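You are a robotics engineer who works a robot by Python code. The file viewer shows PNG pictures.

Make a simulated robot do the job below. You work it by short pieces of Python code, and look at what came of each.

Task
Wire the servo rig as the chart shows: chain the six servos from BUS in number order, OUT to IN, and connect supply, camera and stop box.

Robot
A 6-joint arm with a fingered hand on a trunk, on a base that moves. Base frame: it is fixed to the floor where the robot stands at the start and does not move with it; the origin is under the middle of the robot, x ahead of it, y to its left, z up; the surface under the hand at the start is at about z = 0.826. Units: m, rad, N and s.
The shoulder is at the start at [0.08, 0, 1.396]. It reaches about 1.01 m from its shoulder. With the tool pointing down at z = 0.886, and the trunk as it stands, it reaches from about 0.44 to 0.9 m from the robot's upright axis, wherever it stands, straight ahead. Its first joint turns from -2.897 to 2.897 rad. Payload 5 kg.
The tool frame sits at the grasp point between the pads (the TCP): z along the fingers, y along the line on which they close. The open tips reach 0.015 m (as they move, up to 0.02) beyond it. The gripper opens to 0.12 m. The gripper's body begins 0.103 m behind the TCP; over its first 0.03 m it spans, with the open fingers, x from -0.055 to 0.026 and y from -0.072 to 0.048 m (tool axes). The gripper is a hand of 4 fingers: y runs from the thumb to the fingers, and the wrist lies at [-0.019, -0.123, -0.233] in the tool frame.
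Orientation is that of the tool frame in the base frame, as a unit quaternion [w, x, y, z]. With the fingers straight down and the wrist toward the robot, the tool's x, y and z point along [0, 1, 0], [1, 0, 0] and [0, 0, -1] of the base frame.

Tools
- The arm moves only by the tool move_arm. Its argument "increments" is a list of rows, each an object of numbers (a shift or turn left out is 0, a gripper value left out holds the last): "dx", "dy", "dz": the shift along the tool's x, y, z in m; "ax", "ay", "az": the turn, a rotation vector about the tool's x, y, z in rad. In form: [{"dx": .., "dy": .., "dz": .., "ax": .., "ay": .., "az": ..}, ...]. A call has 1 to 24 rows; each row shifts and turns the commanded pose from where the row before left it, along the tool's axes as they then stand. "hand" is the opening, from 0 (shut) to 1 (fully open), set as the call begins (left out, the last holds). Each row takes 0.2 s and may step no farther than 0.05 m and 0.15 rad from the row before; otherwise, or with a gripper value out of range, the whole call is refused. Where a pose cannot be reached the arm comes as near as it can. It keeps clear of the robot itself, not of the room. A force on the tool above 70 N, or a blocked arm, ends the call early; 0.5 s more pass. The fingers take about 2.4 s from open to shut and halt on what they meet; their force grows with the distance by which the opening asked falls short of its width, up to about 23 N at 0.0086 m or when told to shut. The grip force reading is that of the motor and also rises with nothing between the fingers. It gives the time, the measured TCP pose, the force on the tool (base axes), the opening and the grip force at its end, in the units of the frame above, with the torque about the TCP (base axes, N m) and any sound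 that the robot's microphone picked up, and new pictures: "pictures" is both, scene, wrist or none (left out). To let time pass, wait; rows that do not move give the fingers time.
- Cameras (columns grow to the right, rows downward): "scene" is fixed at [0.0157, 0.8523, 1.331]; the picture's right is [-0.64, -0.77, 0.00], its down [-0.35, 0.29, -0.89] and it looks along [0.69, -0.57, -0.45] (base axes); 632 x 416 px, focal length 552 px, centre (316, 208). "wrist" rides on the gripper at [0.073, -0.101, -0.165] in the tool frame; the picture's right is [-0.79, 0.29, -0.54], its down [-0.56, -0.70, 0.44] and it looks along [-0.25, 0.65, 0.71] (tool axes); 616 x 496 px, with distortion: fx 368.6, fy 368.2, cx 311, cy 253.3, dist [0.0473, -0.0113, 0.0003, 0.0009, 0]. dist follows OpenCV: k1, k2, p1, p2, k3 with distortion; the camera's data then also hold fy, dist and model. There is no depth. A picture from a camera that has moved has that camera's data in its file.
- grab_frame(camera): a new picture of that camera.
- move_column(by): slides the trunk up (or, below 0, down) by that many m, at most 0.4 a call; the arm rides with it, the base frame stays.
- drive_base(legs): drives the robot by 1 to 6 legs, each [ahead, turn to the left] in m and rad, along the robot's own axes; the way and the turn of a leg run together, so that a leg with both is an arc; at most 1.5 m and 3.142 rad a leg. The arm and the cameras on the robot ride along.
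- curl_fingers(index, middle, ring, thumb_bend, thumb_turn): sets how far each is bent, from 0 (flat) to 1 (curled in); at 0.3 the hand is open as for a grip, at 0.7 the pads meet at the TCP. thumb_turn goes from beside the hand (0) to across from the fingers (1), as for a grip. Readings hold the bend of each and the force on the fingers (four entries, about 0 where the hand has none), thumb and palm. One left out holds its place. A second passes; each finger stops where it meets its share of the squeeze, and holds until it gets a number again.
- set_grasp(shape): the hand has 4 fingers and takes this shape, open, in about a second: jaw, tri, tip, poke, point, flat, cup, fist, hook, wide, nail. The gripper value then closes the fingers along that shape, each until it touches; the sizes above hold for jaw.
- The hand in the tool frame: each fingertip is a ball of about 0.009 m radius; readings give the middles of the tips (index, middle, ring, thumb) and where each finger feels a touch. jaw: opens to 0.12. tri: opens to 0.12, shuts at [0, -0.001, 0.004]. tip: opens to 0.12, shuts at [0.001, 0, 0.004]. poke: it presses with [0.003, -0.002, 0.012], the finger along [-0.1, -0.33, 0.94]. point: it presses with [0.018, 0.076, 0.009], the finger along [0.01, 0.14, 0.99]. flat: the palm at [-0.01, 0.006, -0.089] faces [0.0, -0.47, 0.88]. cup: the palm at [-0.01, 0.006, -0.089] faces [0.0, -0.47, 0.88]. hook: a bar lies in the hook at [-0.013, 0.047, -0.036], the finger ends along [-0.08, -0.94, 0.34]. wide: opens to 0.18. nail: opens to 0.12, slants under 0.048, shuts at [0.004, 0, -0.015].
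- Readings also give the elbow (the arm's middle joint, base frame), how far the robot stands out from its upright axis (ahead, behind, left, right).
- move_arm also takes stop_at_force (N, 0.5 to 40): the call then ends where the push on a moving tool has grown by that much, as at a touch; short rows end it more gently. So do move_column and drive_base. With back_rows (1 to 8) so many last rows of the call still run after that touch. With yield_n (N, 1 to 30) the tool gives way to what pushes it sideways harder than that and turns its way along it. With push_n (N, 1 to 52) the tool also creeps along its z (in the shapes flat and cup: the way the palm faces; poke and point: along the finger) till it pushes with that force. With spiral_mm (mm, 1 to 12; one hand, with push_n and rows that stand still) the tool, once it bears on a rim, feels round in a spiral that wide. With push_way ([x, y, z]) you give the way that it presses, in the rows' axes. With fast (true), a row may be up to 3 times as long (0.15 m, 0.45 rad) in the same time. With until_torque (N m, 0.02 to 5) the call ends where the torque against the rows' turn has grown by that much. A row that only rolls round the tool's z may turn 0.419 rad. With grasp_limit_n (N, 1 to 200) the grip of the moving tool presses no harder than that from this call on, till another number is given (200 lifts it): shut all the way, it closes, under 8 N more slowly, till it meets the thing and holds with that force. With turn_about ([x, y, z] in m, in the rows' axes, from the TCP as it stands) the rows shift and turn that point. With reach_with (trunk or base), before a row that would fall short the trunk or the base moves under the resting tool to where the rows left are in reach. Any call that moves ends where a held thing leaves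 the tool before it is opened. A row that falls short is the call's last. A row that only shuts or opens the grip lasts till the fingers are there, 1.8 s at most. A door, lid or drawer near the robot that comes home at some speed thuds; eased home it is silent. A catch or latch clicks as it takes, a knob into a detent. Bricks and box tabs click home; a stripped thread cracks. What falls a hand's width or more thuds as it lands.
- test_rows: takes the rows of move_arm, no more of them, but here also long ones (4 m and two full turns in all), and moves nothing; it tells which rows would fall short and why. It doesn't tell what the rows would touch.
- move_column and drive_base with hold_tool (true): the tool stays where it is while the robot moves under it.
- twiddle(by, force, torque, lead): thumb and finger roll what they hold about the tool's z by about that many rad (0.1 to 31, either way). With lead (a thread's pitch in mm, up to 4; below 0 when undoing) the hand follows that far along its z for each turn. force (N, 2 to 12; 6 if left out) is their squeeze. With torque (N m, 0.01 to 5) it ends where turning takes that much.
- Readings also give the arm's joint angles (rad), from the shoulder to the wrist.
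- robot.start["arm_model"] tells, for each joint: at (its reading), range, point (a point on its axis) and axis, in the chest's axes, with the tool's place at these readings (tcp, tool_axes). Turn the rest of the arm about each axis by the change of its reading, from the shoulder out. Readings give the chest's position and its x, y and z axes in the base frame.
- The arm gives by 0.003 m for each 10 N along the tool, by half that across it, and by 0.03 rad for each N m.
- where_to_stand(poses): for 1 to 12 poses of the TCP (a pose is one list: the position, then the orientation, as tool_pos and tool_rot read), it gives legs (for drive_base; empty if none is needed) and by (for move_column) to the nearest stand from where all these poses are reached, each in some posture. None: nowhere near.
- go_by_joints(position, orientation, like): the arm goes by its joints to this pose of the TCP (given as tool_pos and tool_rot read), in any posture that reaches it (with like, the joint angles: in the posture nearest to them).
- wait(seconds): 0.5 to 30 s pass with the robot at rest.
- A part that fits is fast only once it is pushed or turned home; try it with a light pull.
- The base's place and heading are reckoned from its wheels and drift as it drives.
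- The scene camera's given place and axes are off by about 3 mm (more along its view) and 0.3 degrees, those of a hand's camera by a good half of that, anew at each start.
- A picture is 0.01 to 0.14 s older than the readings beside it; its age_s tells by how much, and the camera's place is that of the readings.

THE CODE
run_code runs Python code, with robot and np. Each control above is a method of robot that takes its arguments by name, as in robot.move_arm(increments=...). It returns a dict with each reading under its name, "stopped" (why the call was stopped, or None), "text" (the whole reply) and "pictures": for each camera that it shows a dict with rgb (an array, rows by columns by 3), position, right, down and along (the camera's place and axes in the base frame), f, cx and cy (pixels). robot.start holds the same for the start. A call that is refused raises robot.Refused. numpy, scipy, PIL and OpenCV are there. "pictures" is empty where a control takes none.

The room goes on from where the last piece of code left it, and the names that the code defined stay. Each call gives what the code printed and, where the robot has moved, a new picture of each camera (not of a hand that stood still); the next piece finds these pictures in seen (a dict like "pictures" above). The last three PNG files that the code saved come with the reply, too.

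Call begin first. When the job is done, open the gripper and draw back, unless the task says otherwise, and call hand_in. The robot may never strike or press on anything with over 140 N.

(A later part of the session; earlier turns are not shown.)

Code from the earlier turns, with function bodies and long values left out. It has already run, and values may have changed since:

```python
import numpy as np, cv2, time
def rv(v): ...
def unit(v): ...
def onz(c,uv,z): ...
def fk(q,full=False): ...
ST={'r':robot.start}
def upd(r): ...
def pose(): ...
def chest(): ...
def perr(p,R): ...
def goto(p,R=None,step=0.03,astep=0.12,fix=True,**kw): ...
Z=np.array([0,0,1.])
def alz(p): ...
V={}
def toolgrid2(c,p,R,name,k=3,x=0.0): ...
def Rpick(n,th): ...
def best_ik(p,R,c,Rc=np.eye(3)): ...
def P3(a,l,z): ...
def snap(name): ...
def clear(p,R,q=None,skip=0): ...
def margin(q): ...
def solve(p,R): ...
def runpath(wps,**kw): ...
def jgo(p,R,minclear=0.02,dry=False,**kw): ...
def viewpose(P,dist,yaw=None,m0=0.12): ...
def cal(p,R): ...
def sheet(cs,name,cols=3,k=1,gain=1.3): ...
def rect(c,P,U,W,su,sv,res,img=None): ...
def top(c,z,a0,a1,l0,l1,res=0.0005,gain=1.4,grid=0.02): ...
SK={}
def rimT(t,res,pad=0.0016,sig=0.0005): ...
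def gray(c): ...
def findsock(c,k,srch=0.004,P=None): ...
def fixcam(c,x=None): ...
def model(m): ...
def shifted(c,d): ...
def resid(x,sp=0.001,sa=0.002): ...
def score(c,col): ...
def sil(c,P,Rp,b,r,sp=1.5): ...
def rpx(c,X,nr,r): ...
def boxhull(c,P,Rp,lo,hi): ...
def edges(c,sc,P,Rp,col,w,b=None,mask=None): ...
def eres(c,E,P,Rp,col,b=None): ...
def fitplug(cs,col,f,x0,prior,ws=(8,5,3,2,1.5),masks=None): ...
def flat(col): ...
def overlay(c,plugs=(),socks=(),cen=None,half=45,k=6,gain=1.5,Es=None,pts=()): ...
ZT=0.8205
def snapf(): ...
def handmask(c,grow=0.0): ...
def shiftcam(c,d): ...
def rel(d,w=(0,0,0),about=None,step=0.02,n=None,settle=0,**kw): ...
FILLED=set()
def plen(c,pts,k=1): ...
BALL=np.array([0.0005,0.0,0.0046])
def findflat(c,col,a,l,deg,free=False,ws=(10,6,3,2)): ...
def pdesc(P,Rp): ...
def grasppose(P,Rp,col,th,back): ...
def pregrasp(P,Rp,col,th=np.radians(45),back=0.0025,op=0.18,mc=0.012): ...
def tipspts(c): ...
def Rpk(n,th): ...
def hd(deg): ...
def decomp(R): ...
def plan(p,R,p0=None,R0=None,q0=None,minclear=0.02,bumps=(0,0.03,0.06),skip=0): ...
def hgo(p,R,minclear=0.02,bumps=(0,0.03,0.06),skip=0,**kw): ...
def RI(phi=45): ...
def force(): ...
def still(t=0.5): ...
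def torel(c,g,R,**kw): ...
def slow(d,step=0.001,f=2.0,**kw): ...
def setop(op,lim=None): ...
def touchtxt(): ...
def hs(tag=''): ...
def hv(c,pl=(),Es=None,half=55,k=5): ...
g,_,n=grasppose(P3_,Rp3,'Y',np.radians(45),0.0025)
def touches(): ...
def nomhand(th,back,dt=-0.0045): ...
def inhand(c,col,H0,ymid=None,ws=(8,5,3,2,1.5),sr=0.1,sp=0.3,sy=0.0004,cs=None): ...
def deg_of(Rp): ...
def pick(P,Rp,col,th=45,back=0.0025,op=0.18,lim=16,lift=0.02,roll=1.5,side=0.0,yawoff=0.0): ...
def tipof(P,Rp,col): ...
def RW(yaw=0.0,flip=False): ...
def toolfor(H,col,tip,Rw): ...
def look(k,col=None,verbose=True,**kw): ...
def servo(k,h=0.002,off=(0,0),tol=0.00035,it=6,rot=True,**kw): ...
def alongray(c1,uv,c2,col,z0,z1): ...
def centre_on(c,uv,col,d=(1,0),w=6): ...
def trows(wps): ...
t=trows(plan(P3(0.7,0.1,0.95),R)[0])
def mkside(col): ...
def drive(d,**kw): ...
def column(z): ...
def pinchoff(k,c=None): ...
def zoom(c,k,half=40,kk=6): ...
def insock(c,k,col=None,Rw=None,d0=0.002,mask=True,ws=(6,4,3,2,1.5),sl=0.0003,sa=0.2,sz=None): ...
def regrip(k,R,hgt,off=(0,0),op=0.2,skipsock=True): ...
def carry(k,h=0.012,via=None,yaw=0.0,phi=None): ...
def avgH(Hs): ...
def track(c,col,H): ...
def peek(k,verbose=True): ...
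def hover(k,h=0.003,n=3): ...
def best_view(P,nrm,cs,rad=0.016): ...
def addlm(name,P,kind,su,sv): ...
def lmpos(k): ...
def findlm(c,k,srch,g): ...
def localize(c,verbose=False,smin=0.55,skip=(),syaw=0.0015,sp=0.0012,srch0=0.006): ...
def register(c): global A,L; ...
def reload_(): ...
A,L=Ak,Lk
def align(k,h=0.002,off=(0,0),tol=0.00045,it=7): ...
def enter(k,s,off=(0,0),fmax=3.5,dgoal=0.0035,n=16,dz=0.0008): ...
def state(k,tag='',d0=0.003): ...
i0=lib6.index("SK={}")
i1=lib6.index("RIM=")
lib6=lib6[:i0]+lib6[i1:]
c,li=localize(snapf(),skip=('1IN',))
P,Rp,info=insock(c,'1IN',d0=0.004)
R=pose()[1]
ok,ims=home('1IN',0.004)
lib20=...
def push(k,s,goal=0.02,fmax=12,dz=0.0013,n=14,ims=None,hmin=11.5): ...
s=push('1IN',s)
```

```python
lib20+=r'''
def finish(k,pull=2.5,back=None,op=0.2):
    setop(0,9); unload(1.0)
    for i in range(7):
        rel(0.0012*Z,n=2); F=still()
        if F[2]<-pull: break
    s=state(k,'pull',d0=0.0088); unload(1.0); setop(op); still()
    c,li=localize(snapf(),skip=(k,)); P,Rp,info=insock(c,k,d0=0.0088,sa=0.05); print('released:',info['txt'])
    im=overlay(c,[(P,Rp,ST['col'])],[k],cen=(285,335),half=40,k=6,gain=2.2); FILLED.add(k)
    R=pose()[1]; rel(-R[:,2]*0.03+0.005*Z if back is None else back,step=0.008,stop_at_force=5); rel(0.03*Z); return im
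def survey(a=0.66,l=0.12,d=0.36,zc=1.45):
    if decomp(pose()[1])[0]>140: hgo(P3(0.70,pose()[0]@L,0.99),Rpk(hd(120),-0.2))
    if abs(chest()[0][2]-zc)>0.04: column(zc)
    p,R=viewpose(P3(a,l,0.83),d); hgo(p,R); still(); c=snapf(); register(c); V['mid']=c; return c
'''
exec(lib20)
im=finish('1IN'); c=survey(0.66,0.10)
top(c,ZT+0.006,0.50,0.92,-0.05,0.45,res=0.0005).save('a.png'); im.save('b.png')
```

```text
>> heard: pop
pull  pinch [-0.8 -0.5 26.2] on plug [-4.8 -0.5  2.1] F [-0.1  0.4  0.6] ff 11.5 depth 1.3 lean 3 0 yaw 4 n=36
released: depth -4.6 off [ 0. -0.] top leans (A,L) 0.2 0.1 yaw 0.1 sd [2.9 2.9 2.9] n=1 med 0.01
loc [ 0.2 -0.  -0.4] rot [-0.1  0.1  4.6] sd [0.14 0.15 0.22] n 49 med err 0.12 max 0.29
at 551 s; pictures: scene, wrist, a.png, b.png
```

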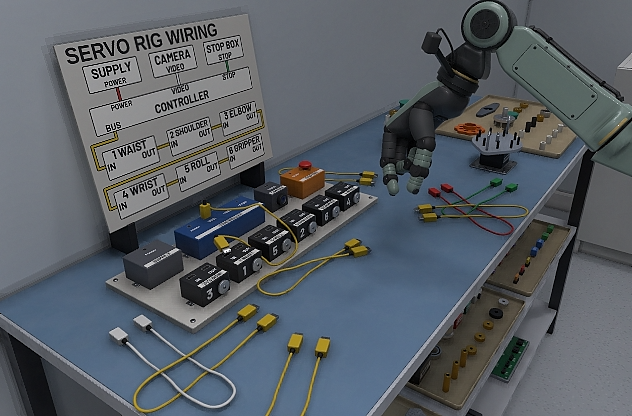

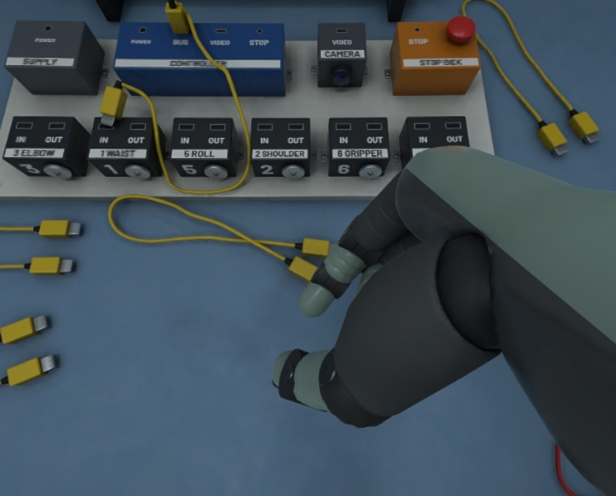

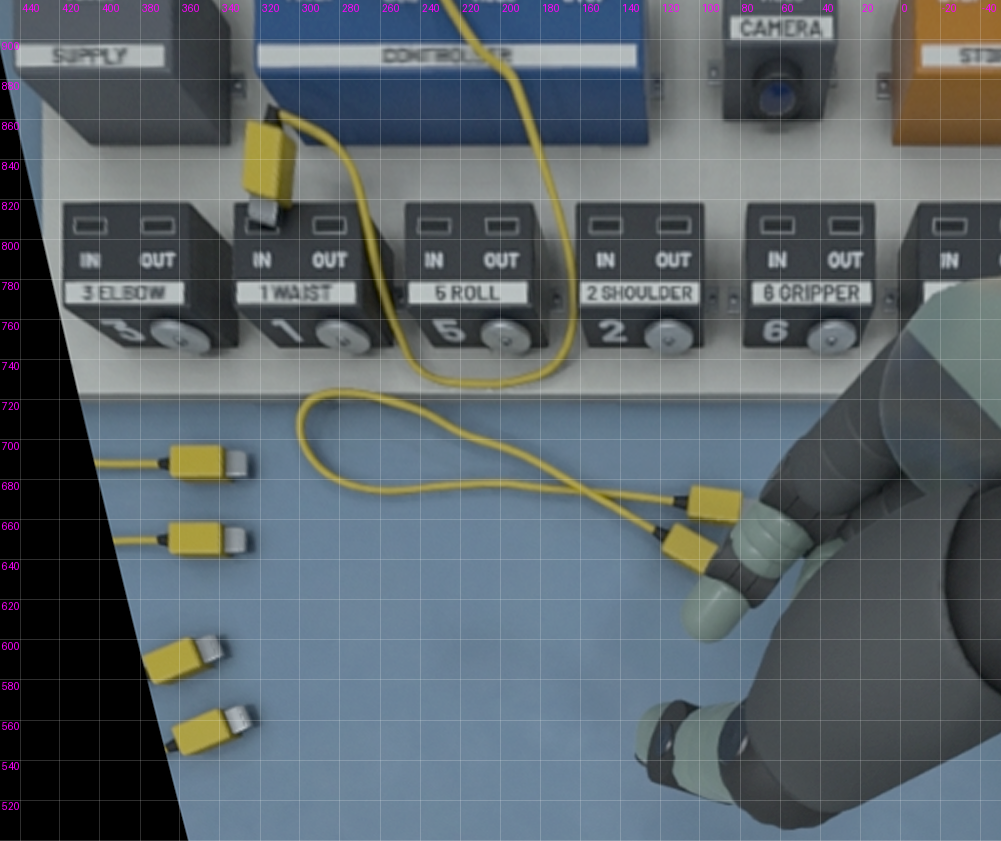

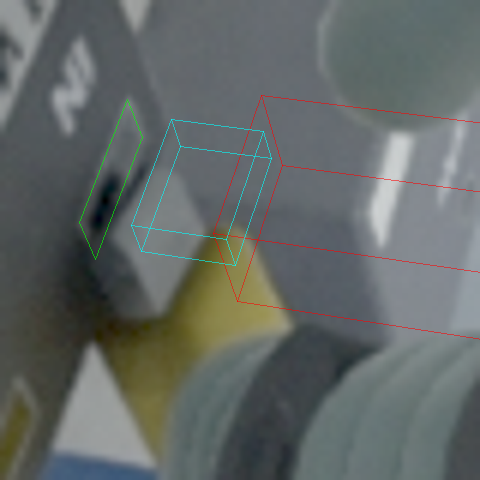

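```python
FILLED.discard('1IN'); cA,_=localize(V['mid'])
lib21=r'''
def free6(cs,col,P0,R0,ws=(10,6,4,3,2),sp=0.01,sa=0.5):
    def f(x): return P0+x[:3],R0@rv(x[3:])
    x,info=fitplug(cs,col,f,np.zeros(6),lambda x:np.r_[x[:3]/sp,x[3:]/sa],ws=ws,masks=[handmask(c,0.001) if 'tips' in c else None for c in cs])
    P,Rp=f(x); info['txt']='centre %s n %s t %s pts %d med %.2f inl %.2f'%((alz(P)*1000).round(1),alz(Rp[:,0]).round(2),alz(Rp[:,2]).round(2),info['n'],info['med'],info['inl'])
    return P,Rp,info
'''
exec(lib21)
R=Rpk(hd(175),0); Pq=SK['1IN'][1]+0.02*A+0.008*Z
hgo(Pq+0.075*Z+0.035*A,R); goto(Pq+0.04*Z+0.035*A,R); still(); c,_=localize(snapf(),True)
n=unit(-A*0.95-Z*0.3); t=unit(Z-n*n[2]); P,Rp,info=free6([cA,c],'Y',onz(cA,(114,102),0.874),np.array([n,np.cross(t,n),t]).T); print(info['txt'],alz(SK['1IN'][1]),alz(tipof(P,Rp,'Y')-SK['1IN'][1])*1000)
sheet([overlay(cA,[(P,Rp,'Y')],['1IN'],half=35,k=8),overlay(c,[(P,Rp,'Y')],['1IN'],half=56,k=5)],'a.png',cols=2)
```

```text
Traceback (most recent call last):
  File "code75", line 12, in <module>
    hgo(Pq+0.075*Z+0.035*A,R); goto(Pq+0.04*Z+0.035*A,R); still(); c,_=localize(snapf(),True)
    ~~~^^^^^^^^^^^^^^^^^^^^^^
RuntimeError: no path (np.float64(-0.0019521910882539795), (0.06972565263161236, (3, 0)), 0, 2, array([-0.1862,  1.122 ,  0.    ,  0.208 ,  0.5862, -1.1371, -1.0185]))
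at 551 s; pictures: none, as the robot has not moved
```

```python
lib21+=r'''
def baseA():
    x,y,h=ST['r']['robot x, y, heading']; return np.array([x,y,0])@A
def stancescore(poses,da,zc):
    c,Rc=chest(); c=c+da*Rc[:,0]; c[2]=zc; worst=9
    for p,R in poses:
        m,q=best_ik(p,R,c,Rc)
        if m>0:
            el=fk(q,True)[2][2][2]+zc
            m=min(m,(q[1]+0.15)*1.5,(q[3]-0.15),(el-0.95)*8)
        worst=min(worst,m)
        if worst<0: break
    return worst
def stance(poses,good=0.3,hold=True):
    a0=baseA(); z0=chest()[0][2]; cur=stancescore(poses,0,z0)
    if cur>=good: return cur
    best=(cur,0,z0,cur)
    for a in sorted([a0,-0.12,-0.06,0.0,0.05,0.11],key=lambda a:abs(a-a0)):
        for zc in (z0,1.30,1.38,1.46,1.54):
            s=stancescore(poses,a-a0,zc); v=min(s,0.45)-0.4*abs(a-a0)-(0.04 if a!=a0 else 0)-0.2*abs(zc-z0)
            if v>best[0]: best=(v,a-a0,zc,s)
    print('stance: now %.2f -> %.2f  drive %.3f chest %.2f'%(cur,best[3],best[1],best[2]))
    if best[3]<0.05: raise RuntimeError('no stance')
    p,R=pose(); da,zc=best[1],best[2]
    keep=stancescore([(p,R)],da,zc)>0.08 and stancescore([(p,R)],da,z0)>0.05
    if not keep and not ST.get('tether'):
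        c,Rc=chest()
        if zc<z0 and p[2]-(z0-zc)<0.93 or da>0 and p@A+da>0.80: raise RuntimeError('stance change unsafe here')
        if abs(da)>0.005: drive(da)
        if abs(zc-z0)>0.01: upd(robot.move_column(by=float(zc-z0)))
    else:
        if abs(da)>0.005: drive(da,hold_tool=True)
        if abs(zc-z0)>0.01: column(zc)
    return best[3]
'''
exec(lib21)
R=Rpk(hd(175),0); Pq=SK['1IN'][1]+0.02*A+0.008*Z
stance([(Pq+0.04*Z+0.035*A,R),(Pq,R),(Pq,RI(45))])
hgo(Pq+0.075*Z+0.035*A,R); goto(Pq+0.04*Z+0.035*A,R); still(); c=snapf()
off=SK['3IN'][1].copy(); register(c); off=SK['3IN'][1]-off; c,_=localize(c); cA,_=localize(V['mid'],True,syaw=0.02,sp=0.005)
n=unit(-A*0.95-Z*0.3); t=unit(Z-n*n[2]); P,Rp,info=free6([cA,c],'Y',onz(cA,(114,102),0.874),np.array([n,np.cross(t,n),t]).T); print(info['txt'],alz(SK['1IN'][1]),alz(tipof(P,Rp,'Y')-SK['1IN'][1])*1000)
sheet([overlay(cA,[(P,Rp,'Y')],['1IN'],half=35,k=8),overlay(c,[(P,Rp,'Y')],['1IN'],half=56,k=5)],'a.png',cols=2)
```

```text
stance: now -0.08 -> 0.44  drive 0.101 chest 1.45
base [0.1066, 0.0261, 0.264]
loc [-0.9 -2.4  1.1] rot [ 0.2  0.  -1.3] sd [0.07 0.07 0.18] n 14 med err 0.05 max 0.23
loc [ 1.1  2.  -0.4] rot [-0.1  0.1  1.3] sd [0.14 0.15 0.22] n 49 med err 0.11 max 0.29
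centre [797.8 285.5 876.4] n [-0.93  0.27 -0.26] t [-0.26  0.04  0.97] pts 121 med 0.09 inl 0.99 [0.7791 0.2949 0.8662] [-1.742  -3.4872  4.5163]
at 559 s; pictures: scene, wrist, a.png
```

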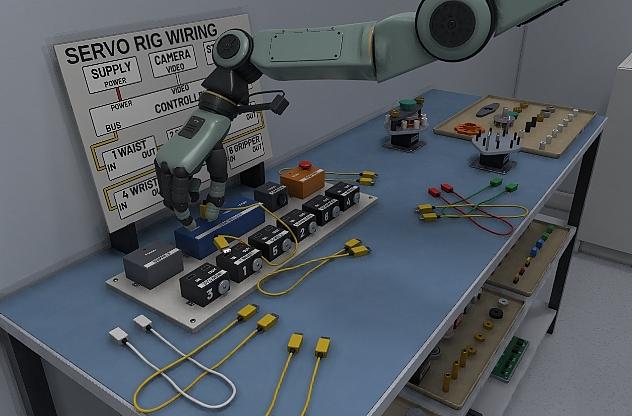

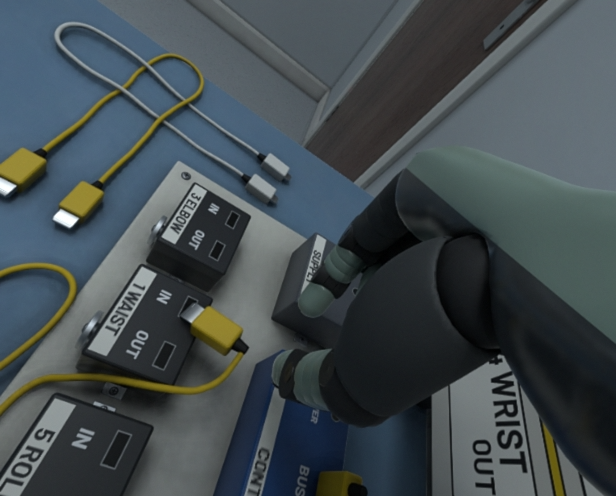

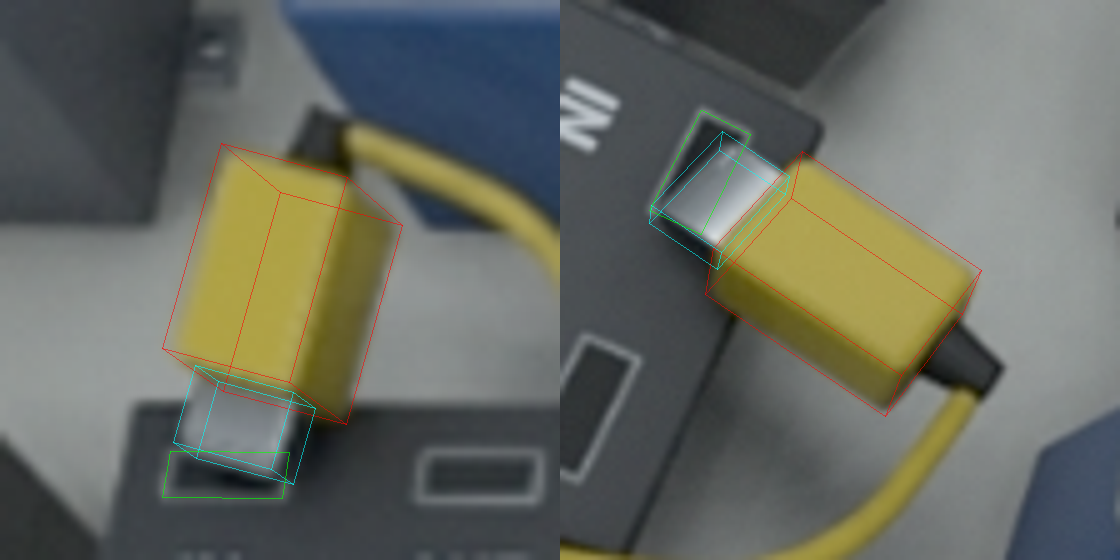

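```python
def Rfrom(Rp,pitch):
    H=nomhand(np.radians(pitch),0,0); return Rp@H[1].T
for pit in (45,42,38):
    Rg=Rfrom(Rp,pit); B=P-Rp[:,0]*0.005; g=B-Rg@BALL; print(pit,decomp(Rg),[round(stancescore([(g,Rg),(g+0.04*Z,Rg)],0,zc),2) for zc in (1.3,1.38,1.45)],clear(g,Rg,skip=2))
Rg=Rfrom(Rp,44); g=B-Rg@BALL
stance([(g,Rg),(g+0.04*Z,Rg)],good=0.2)
hgo(g+0.04*Z,Rg,minclear=0.015); still(); c,_=localize(snapf(),True)
torel(c,g+0.018*Z,Rg,settle=2); c,_=localize(snapf(),True); P1,Rp1,info=free6([c],'Y',P,Rp,ws=(3,2),sp=0.0005,sa=0.02); print(info['txt'])
im=hv(c,[(P,Rp,'Y')])
torel(c,g,Rg,settle=2,step=0.004,stop_at_force=2); c,_=localize(snapf(),True); print(alz(g-c['tool'][0])*1000)
sheet([im,hv(c,[(P,Rp,'Y')])],'a.png')
```

```text
45 (np.float64(164.14385511076077), np.float64(0.5241556531729341), array([-0.0254, -0.0002, -0.0147])) [np.float64(-0.0), np.float64(-0.03), np.float64(-0.05)] (0.018933369734482237, (4, 2))
42 (np.float64(164.14385511076077), np.float64(0.47178355164510033), array([-0.0261, -0.0002, -0.0133])) [np.float64(0.31), np.float64(-0.02), np.float64(-0.05)] (0.02173808087052132, (4, 2))
38 (np.float64(164.14385511076077), np.float64(0.4019511456862975), array([-0.027 , -0.0002, -0.0115])) [np.float64(0.29), np.float64(-0.01), np.float64(-0.04)] (0.025349154631873823, (4, 2))
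stance: now -0.05 -> 0.14  drive 0.000 chest 1.30
chest z 1.302 [-0.244, 0.888, 0.0, 1.011, 0.604, -1.639, -1.101]
loc [ 0.5 -0.3 -0.5] rot [-0.3 -0.2 -0.8] sd [0.09 0.1  0.18] n 12 med err 0.07 max 0.18
loc [ 0.2 -0.3 -0.6] rot [-0.  -0.2  1.1] sd [0.07 0.08 0.16] n 13 med err 0.07 max 0.14
centre [798.  285.4 876.2] n [-0.92  0.28 -0.26] t [-0.26  0.05  0.97] pts 44 med 0.06 inl 0.98
loc [ 1.4  0.3 -0. ] rot [-0.2 -0.3  0.3] sd [0.05 0.06 0.13] n 15 med err 0.08 max 0.38
[-0.3241  0.7408  0.2925]
at 567 s; pictures: scene, wrist, a.png
```

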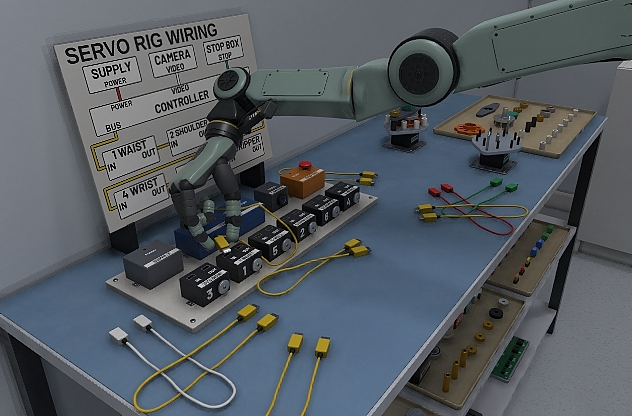

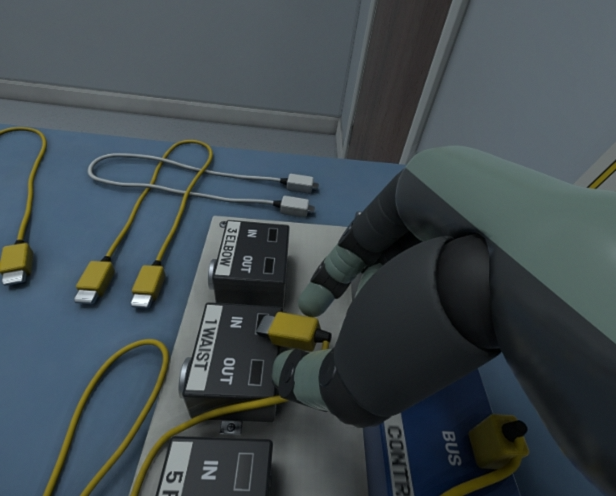

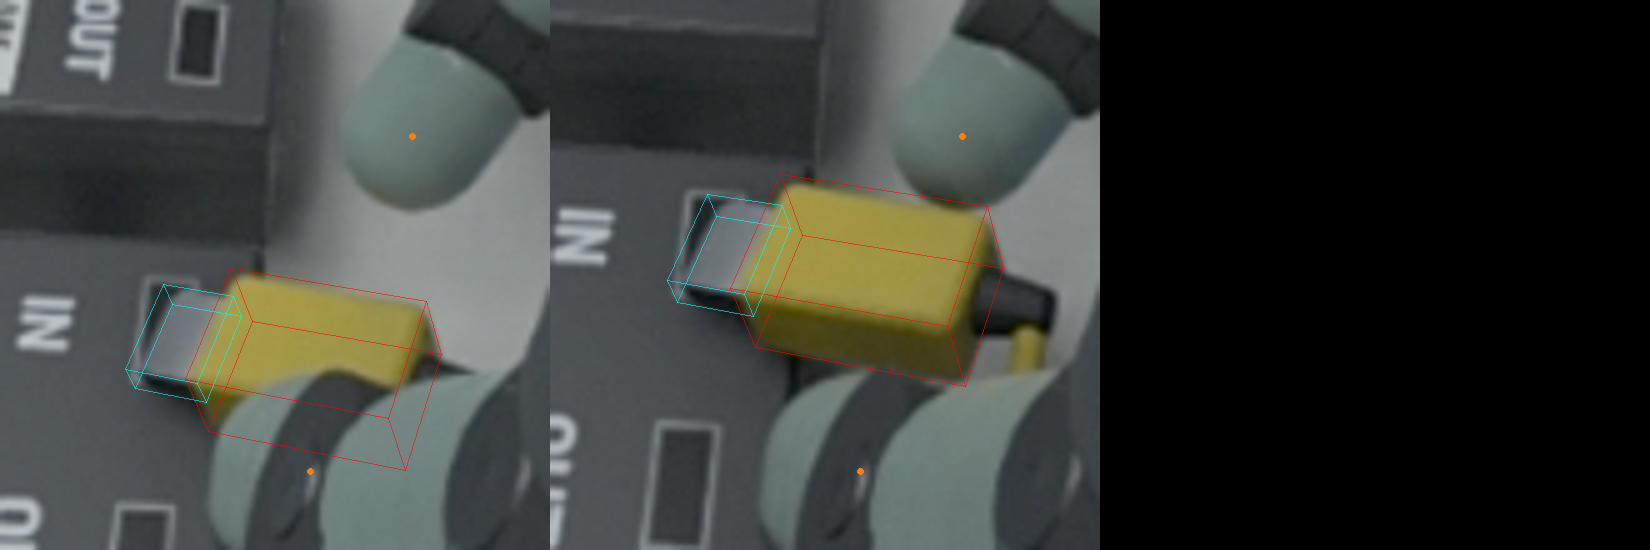

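```python
setop(0,9); still(1.5); rel(0.02*Z,step=0.005); hs('held'); ym=pinch(6,True); c=snapf()
H,info=inhand(c,'Y',nomhand(np.radians(44),0.005,0),ymid=ym,sy=0.00015,sp=0.1); print(info['txt']); ST['H']=H; ST['col']='Y'
im0=hv(c,[(*info['world'],'Y')],info['Es'][0],k=4)
rel(0.03*Z-0.02*A); column(1.38)
carry('1IN',via=SK['1IN'][1]+0.075*Z-0.02*A); o=hover('1IN'); s=align('1IN'); s=enter('1IN',s); sheet([im0]+s['ims'][-2:],'a.png')
```

```text
held z 0.9014 F [ 0.3  0.4 -0.4] ff [7.8, 0.0, 0.0, 7.8] w 0.0144 tips [0.0024, 0.0153, 0.0043] [-0.0002, -0.0157, 0.0029] ['touch: [[0.0013, 0.0076, 0.0043], -, -, [0.0007, -0.0079, 0.003]]']
in hand: centre [ 4.8 -0.   7.9] pitch 44.2 w [ 0.003 -1.    -0.017] pinch at(n,w,t) [-5.6  0.   0.9] n=35 med 0.07 inl 1.00
chest z 1.3817 [-0.171, 0.972, 0.0, 0.532, 0.819, -1.6, -0.969]
loc [1.4 0.8 0.1] rot [0.7 0.6 1.5] sd [0.11 0.07 0.09] n 19 med err 0.07 max 0.24
1IN tip-socket (A,L,Z) [ 3.12 -0.99 10.59] tilt [ 0.5 -0.7  0.7] | socks 18 sd [0.09 0.07 0.08] | in hand: centre [ 4.2 -0.1  8.1] pitch 44.9 w [ 0.002 -1.    -0.006] pinch at(n,w,t) [-5.3 -0.   1.3] n=34 med 0.04 inl 1.00
1IN tip-socket (A,L,Z) [ 0.57 -0.38  6.91] tilt [ 0.   0.2 -0.6] | socks 18 sd [0.09 0.07 0.07] | in hand: centre [ 4.2 -0.1  8.1] pitch 44.9 w [ 0.007 -1.    -0.008] pinch at(n,w,t) [-5.2 -0.   1.4] n=34 med 0.08 inl 1.00
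1IN tip-socket (A,L,Z) [0.32 0.64 4.72] tilt [ 0.2 -0.2 -0.7] | socks 18 sd [0.09 0.07 0.07] | in hand: centre [ 4.1 -0.   8.3] pitch 45.3 w [ 0.011 -1.    -0.008] pinch at(n,w,t) [-5.3 -0.   1.5] n=34 med 0.07 inl 1.00
1IN tip-socket (A,L,Z) [-0.47 -0.1   3.17] tilt [-0.2 -0.6 -0.9] | socks 18 sd [0.09 0.07 0.07] | in hand: centre [ 4.2 -0.1  8.1] pitch 45.6 w [ 0.009 -1.    -0.015] pinch at(n,w,t) [-5.2 -0.   1.3] n=34 med 0.08 inl 1.00
  tip [-0.5  0.   3.2] F [ 0.1 -0.2 -0.3] ff 7.3 shift [ 0.  -0.1] n 34 med 0.06 socks 17
  tip [-0.4  0.1  2. ] F [ 0.1 -0.3 -0. ] ff 7.4 shift [ 0. -0.] n 34 med 0.08 socks 17
  tip [0.2 0.4 1.1] F [ 0.2 -0.1 -0.3] ff 7.4 shift [ 0. -0.] n 34 med 0.06 socks 17
  tip [-0.1 -0.9  0.7] F [ 0.6 -0.1  0.1] ff 7.4 shift [ 0. -0.] n 34 med 0.05 socks 17
  tip [-0.7 -0.1  0.6] F [ 0.  -0.1  0. ] ff 7.4 shift [ 0. -0.] n 34 med 0.06 socks 16
  tip [ 0.7 -0.  -0.4] F [-0.2 -0.   0.3] ff 7.6 shift [-0.1 -0. ] n 34 med 0.06 socks 17
  tip [ 0.6  0.  -1. ] F [-0.2 -0.1  1. ] ff 7.6 shift [-0.  -0.2] n 34 med 0.09 socks 17
  tip [ 0.2  0.4 -0.9] F [-0.  -0.6  0.6] ff 7.3 shift [ 0.4 -0.2] n 35 med 0.10 socks 17
  tip [-0.6  0.  -1.2] F [-0. -0.  1.] ff 7.7 shift [ 0.4 -0.6] n 35 med 0.08 socks 17
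  tip [ 0.2  0.1 -2. ] F [-0.2  0.3  2. ] ff 7.9 shift [ 0.2 -0.6] n 36 med 0.09 socks 16
  tip [ 0.1 -0.  -2.5] F [-0.3  0.4  2.9] ff 8.0 shift [ 0.2 -0.7] n 36 med 0.15 socks 17
  tip [-0.1  0.1 -2.6] F [-0.2  0.4  4.1] ff 8.4 shift [ 0.3 -1. ] n 35 med 0.12 socks 16
enter: in
at 602 s; pictures: scene, wrist, a.png
```

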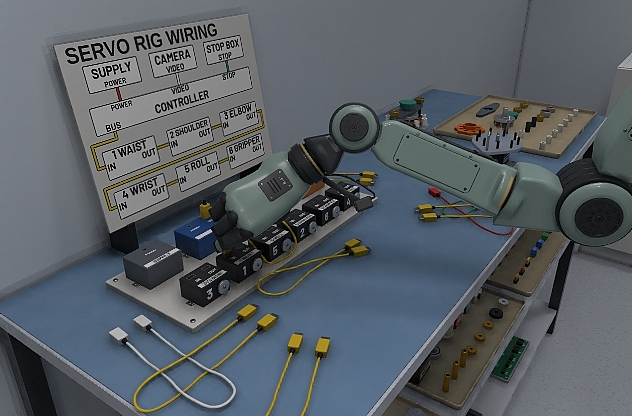

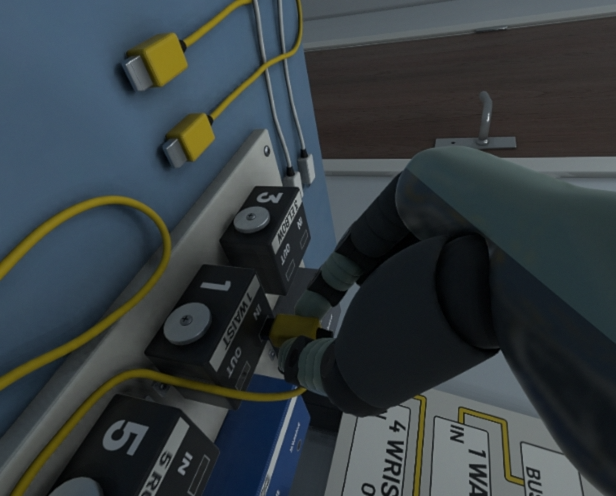

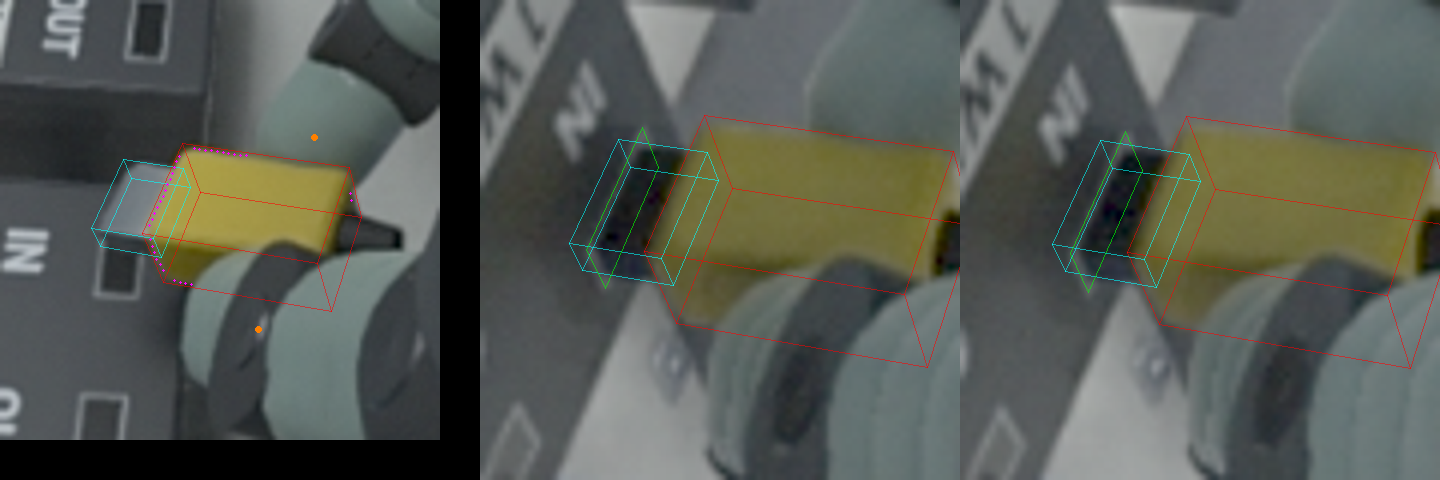

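```python
lib21+=r'''
def letgo(k,op=0.2,d0=0.0088):
    for i in range(6):
        F=still()
        if F[2]<3.5 and np.linalg.norm(F[:2])<1.5: break
        rel(np.r_[np.clip(F[:2]*0.0003,-0.001,0.001),np.clip((F[2]-2.5)*0.0004,0,0.003)],n=2)
    setop(op); still()
    c,li=localize(snapf(),skip=(k,)); P,Rp,info=insock(c,k,d0=d0,sa=0.1); print('released:',info['txt'],'F',alz(force()).round(1))
    return overlay(c,[(P,Rp,ST['col'])],[k],cen=(285,335),half=40,k=6,gain=2.2),info
def away(k=None,d=0.03):
    if k: FILLED.add(k)
    R=pose()[1]; rel(-R[:,2]*d+0.005*Z,step=0.008,stop_at_force=4); rel(0.03*Z,step=0.01)
'''
exec(lib21)
setop(0,12); s=state('1IN',d0=0.0026); s=push('1IN',s); ims=s['ims'][-1:]
if s['snap']:
    im,info=letgo('1IN'); ims.append(im)
sheet(ims,'a.png')
```

```text
pinch [-2.1  0.2 23.9] on plug [-4.7 -0.5  1.4] F [-0.3  0.3  4.3] ff 11.3 depth 2.6 lean -2 0 yaw 3 n=34
  pinch [-1.2  0.2 23.1] on plug [-4.2 -0.8  0.6] F [-0.3  0.2  5.2] ff 11.2 depth 3.0 lean -1 -1 yaw 3 n=33
  pinch [-0.7  0.6 22.6] on plug [-4.1 -0.6  1.1] F [-0.5 -0.3  6.2] ff 11.2 depth 3.6 lean 1 1 yaw 3 n=33
  pinch [-1.1  0.8 21.9] on plug [-3.8 -1.3  0.4] F [-0.3  0.1  6.9] ff 11.2 depth 3.8 lean -2 0 yaw 3 n=34
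  pinch [-1.   0.3 21.8] on plug [-4.1 -1.1  0.6] F [-0.6  0.5  7.4] ff 11.4 depth 4.3 lean -1 -0 yaw 3 n=33
  pinch [-0.9  0.5 21.1] on plug [-3.9 -1.1  0.5] F [-0.6  0.1  8.7] ff 11.4 depth 4.7 lean -1 -0 yaw 3 n=32
  >> heard: snap
  pinch [-0.8  0.4 18.5] on plug [-4.5 -0.   1.8] F [-0.9  0.3  6.8] ff 11.2 depth 8.0 lean 3 2 yaw -2 n=24
  pinch [-1.6 -0.1 17.6] on plug [-4.3  0.7  2.1] F [-0.2  0.8  7.2] ff 11.7 depth 8.8 lean 2 2 yaw -5 n=26
snap
released: depth 8.9 off [0.  0.1] top leans (A,L) 0.1 -0.6 yaw 6.0 sd [1.3 2.  1.9] n=45 med 0.14 F [ 0.1 -0.3 -0.1]
at 621 s; pictures: scene, wrist, a.png
```

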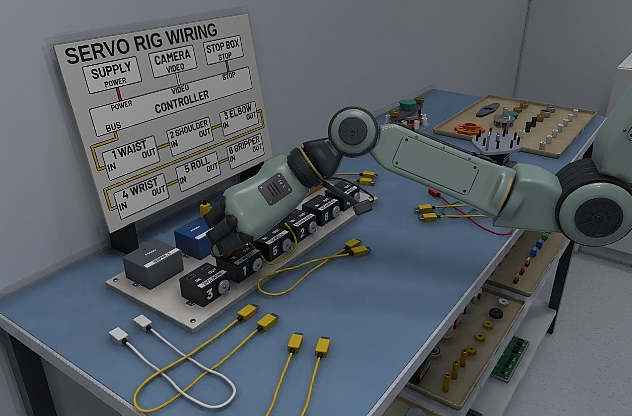

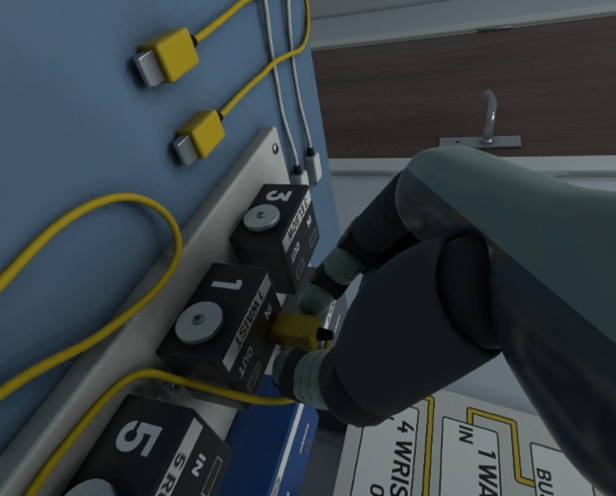

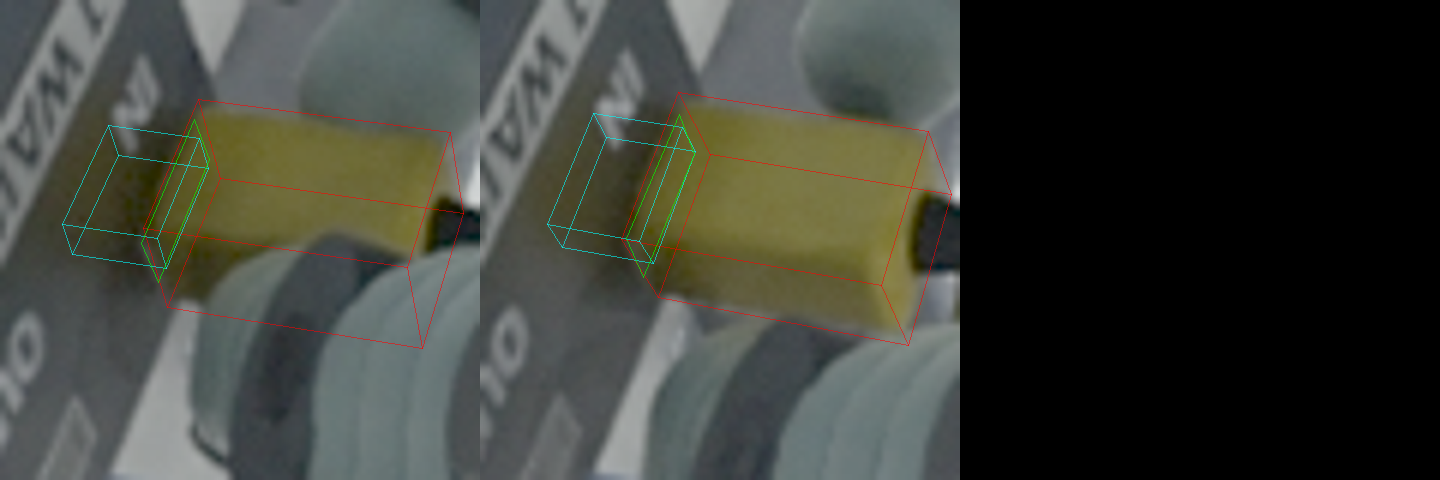

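```python
away('1IN'); c=survey(0.66,0.04)
top(c,ZT+0.006,0.50,0.92,-0.05,0.40,res=0.0005).save('a.png')
```

```text
chest z 1.4468 [-0.572, 0.314, 0.0, 1.824, -0.188, -1.492, -0.07]
loc [-0.3  0.7 -0.6] rot [ 0.4  0.7 -2.2] sd [0.17 0.18 0.25] n 43 med err 0.09 max 0.29
at 632 s; pictures: scene, wrist, a.png
```

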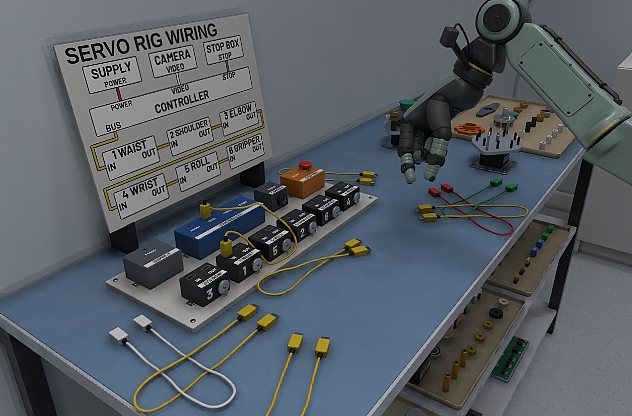

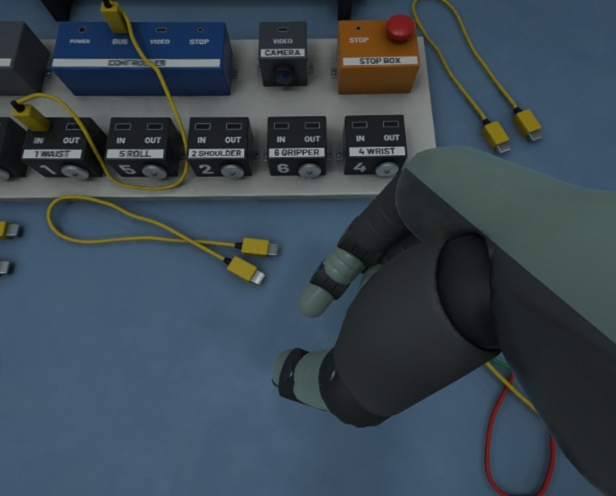

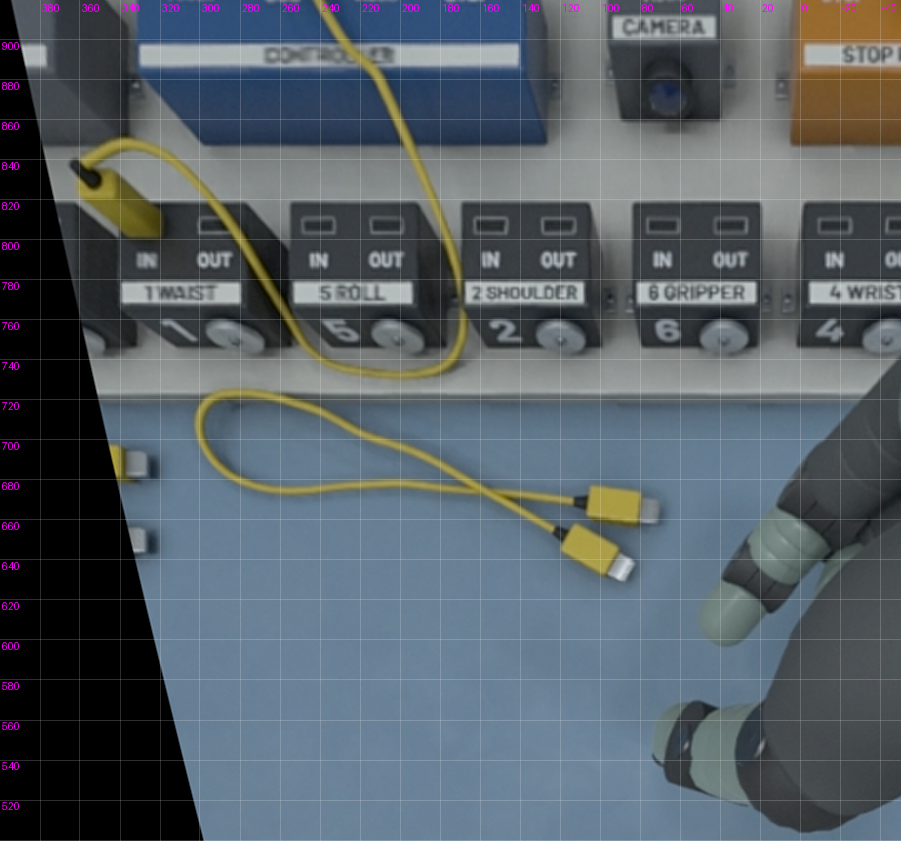

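```python
lib22=r'''
def vpose(P,deg,sign,back=0.0):
    R=Rpk(hd(deg if sign>0 else deg+180),0); B=P-hd(deg)*back; B=np.array([B[0],B[1],ZT+0.0098]); return B-R@BALL,R
def vpick(P,Rp,col,sign,slide=0.0,back=0.001,op=0.18,lim=7,side=0.0,extra=(),lift=0.014):
    deg=deg_of(Rp); g,R=vpose(P,deg,sign,back); pre=g-0.035*R[:,0]+0.035*Z
    stance([(g,R),(pre+0.04*Z,R)]+list(extra),good=0.15)
    if abs(ST.get('op',0)-op)>0.001: setop(op)
    hgo(pre+0.04*Z,R,minclear=0.012); goto(pre,R); still(); c=snapf(); a=alz(P)
    P,Rp,info=findflat(c,col,a[0],a[1],deg); print('pre',pdesc(P,Rp),info['n'],round(info['med'],2),round(info['inl'],2))
    ims=[overlay(c,[(P,Rp,col)],Es=info['Es'][0],half=55,k=4)]
    if info['n']<25 or info['inl']<0.7: sheet(ims,'a.png'); raise RuntimeError('poor fit')
    deg=deg_of(Rp); g,R=vpose(P,deg,sign,back); n=hd(deg); g=g+np.cross(Z,n)*side
    torel(c,g+n*slide+0.02*Z,R,settle=1); c=snapf(); torel(c,g+n*slide+0.005*Z,R,settle=1,stop_at_force=3)
    if slide: rel(-0.002*Z); rel(-n*slide,step=0.003,stop_at_force=4)
    slow(-0.009*Z,0.001,2); hs('press')
    zb=(pose()[0]+pose()[1]@BALL)[2]-ZT
    if zb>0.0135: sheet(ims+[hv(snapf(),k=4)],'a.png'); raise RuntimeError('fingers stand high %.4f'%zb)
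    setop(0,lim); still(1.5); rel(0.004*Z,step=0.002); rel((lift-0.004)*Z,step=0.005); hs('held'); pinch(1,True)
    ims.append(hv(snapf(),k=4)); ST['vs']=sign; ST['col']=col; return ims
def vmove(a,l,deg,z=0.026,**kw):
    h=deg if ST['vs']>0 else deg+180; R=Rpk(hd(h),0); return hgo(P3(a,l,ZT+z)-R@BALL,R,minclear=0.005,bumps=(0,),step=0.012,astep=0.1,**kw)
def vdrop(op=0.2):
    z=(pose()[0]+pose()[1]@BALL)[2]-ZT
    if z>0.017: rel(-(z-0.015)*Z,step=0.005)
    slow(-0.009*Z,0.001,1.5); setop(op); still(); rel(0.035*Z,step=0.012)
def refind(col,a,l,deg,ws=(14,9,5,3,2)):
    R=pose()[1]; rel(-0.035*R[:,0]); still(); c=snapf(); P,Rp,info=findflat(c,col,a,l,deg,ws=ws)
    print('found',pdesc(P,Rp),info['n'],round(info['med'],2),round(info['inl'],2)); return P,Rp,overlay(c,[(P,Rp,col)],half=110,k=2)
'''
exec(lib22)
P,Rp,info=findflat(V['mid'],'Y',0.645,0.105,-120); print(pdesc(P,Rp),info['n'],info['med'],info['inl'])
ex=[(P3(0.57,0.17,0.845),Rpk(hd(210),0)),(P3(0.64,0.21,0.835),Rpk(hd(210),0))]
ims=vpick(P,Rp,'Y',-1,slide=0.02,extra=ex,side=-0.001); sheet(ims,'a.png')
```

```text
A 0.6450 L 0.1047 z 0.8264 deg -119.6 39 0.08254082719496555 1.0
stance: now 0.08 -> 0.11  drive 0.000 chest 1.46
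chest z 1.4592 [0.206, -0.059, 0.0, 2.196, 0.34, -1.808, 0.511]
pre A 0.6442 L 0.1067 z 0.8262 deg -119.8 71 0.17 1.0
STOPPED: stopped in row 5: the force on the tool changed by as much as was asked; th
press z 0.8357 F [-0.4  0.2  0.2] ff [0.1, 0.0, 0.0, 0.0] w 0.0247 tips [0.0013, 0.0196, 0.0039] [0.0007, -0.0206, 0.0025] []
held z 0.8501 F [ 0.  -0.4 -0. ] ff [5.3, 0.1, 0.1, 5.4] w 0.0156 tips [0.0025, 0.0144, 0.0041] [-0.0002, -0.0151, 0.0028] ['touch: [[0.0016, 0.0083, 0.0038], -, -, [-0.0008, -0.0072, 0.0031]]']
at 648 s; pictures: scene, wrist, a.png
```

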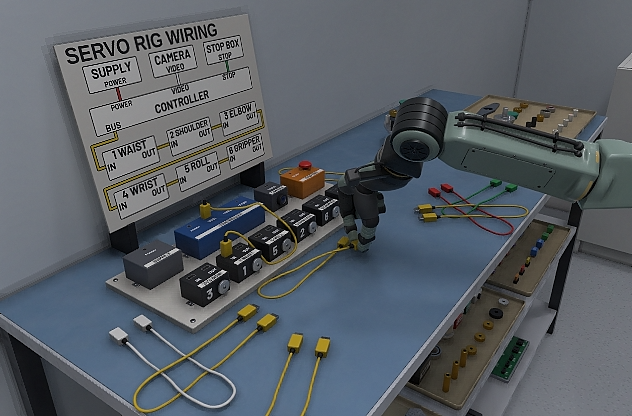

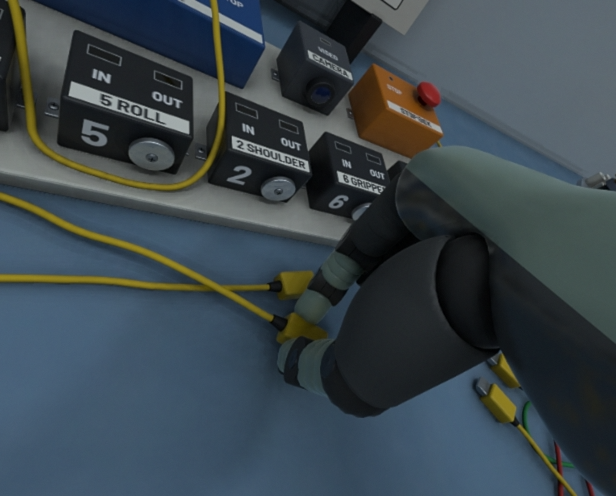

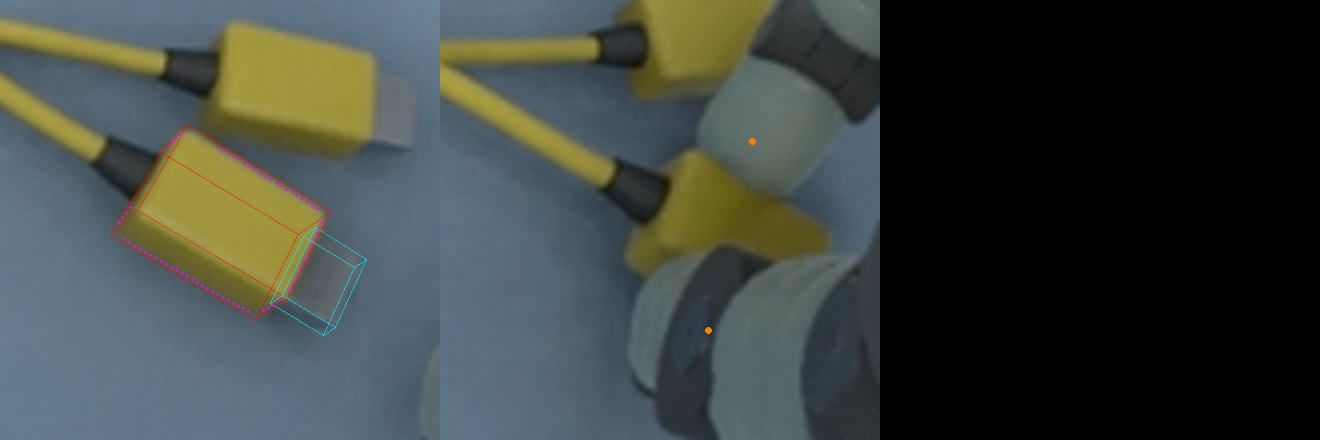

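```python
vmove(0.60,0.12,-100); vmove(0.57,0.16,-30); vmove(0.575,0.175,28); vmove(0.64,0.21,28); vdrop()
P,Rp,im=refind('Y',0.641,0.2105,28); im.save('a.png')
```

```text
STOPPED: stopped in row 6: the force on the tool changed by as much as was asked; th
found A 0.6525 L 0.1961 z 0.8264 deg 15.1 77 0.12 1.0
at 665 s; pictures: scene, wrist, a.png
```

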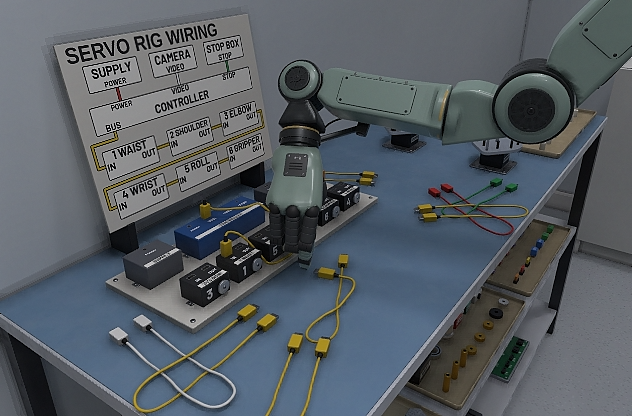

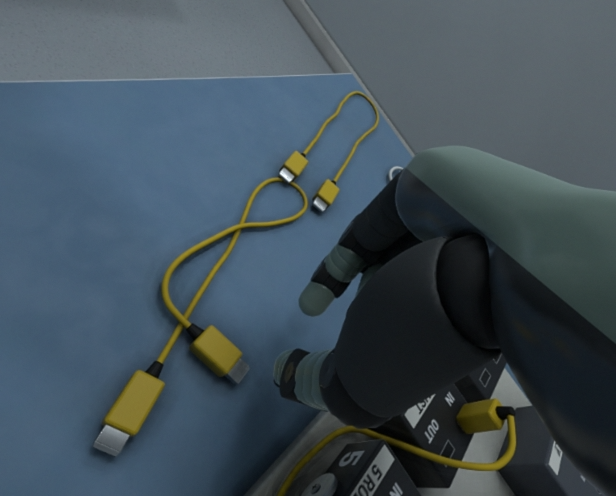

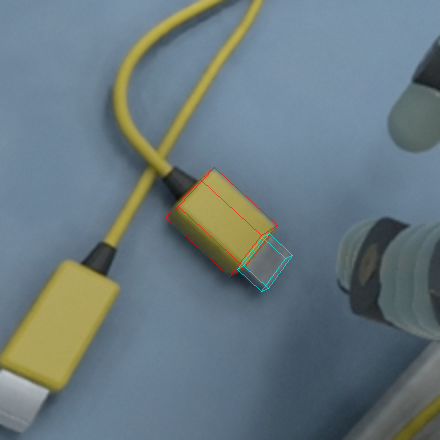

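```python
c=snapf(); top(c,ZT+0.006,0.52,0.74,0.08,0.40,res=0.0004).save('a.png')
```

```text
at 665 s; pictures: a.png
```

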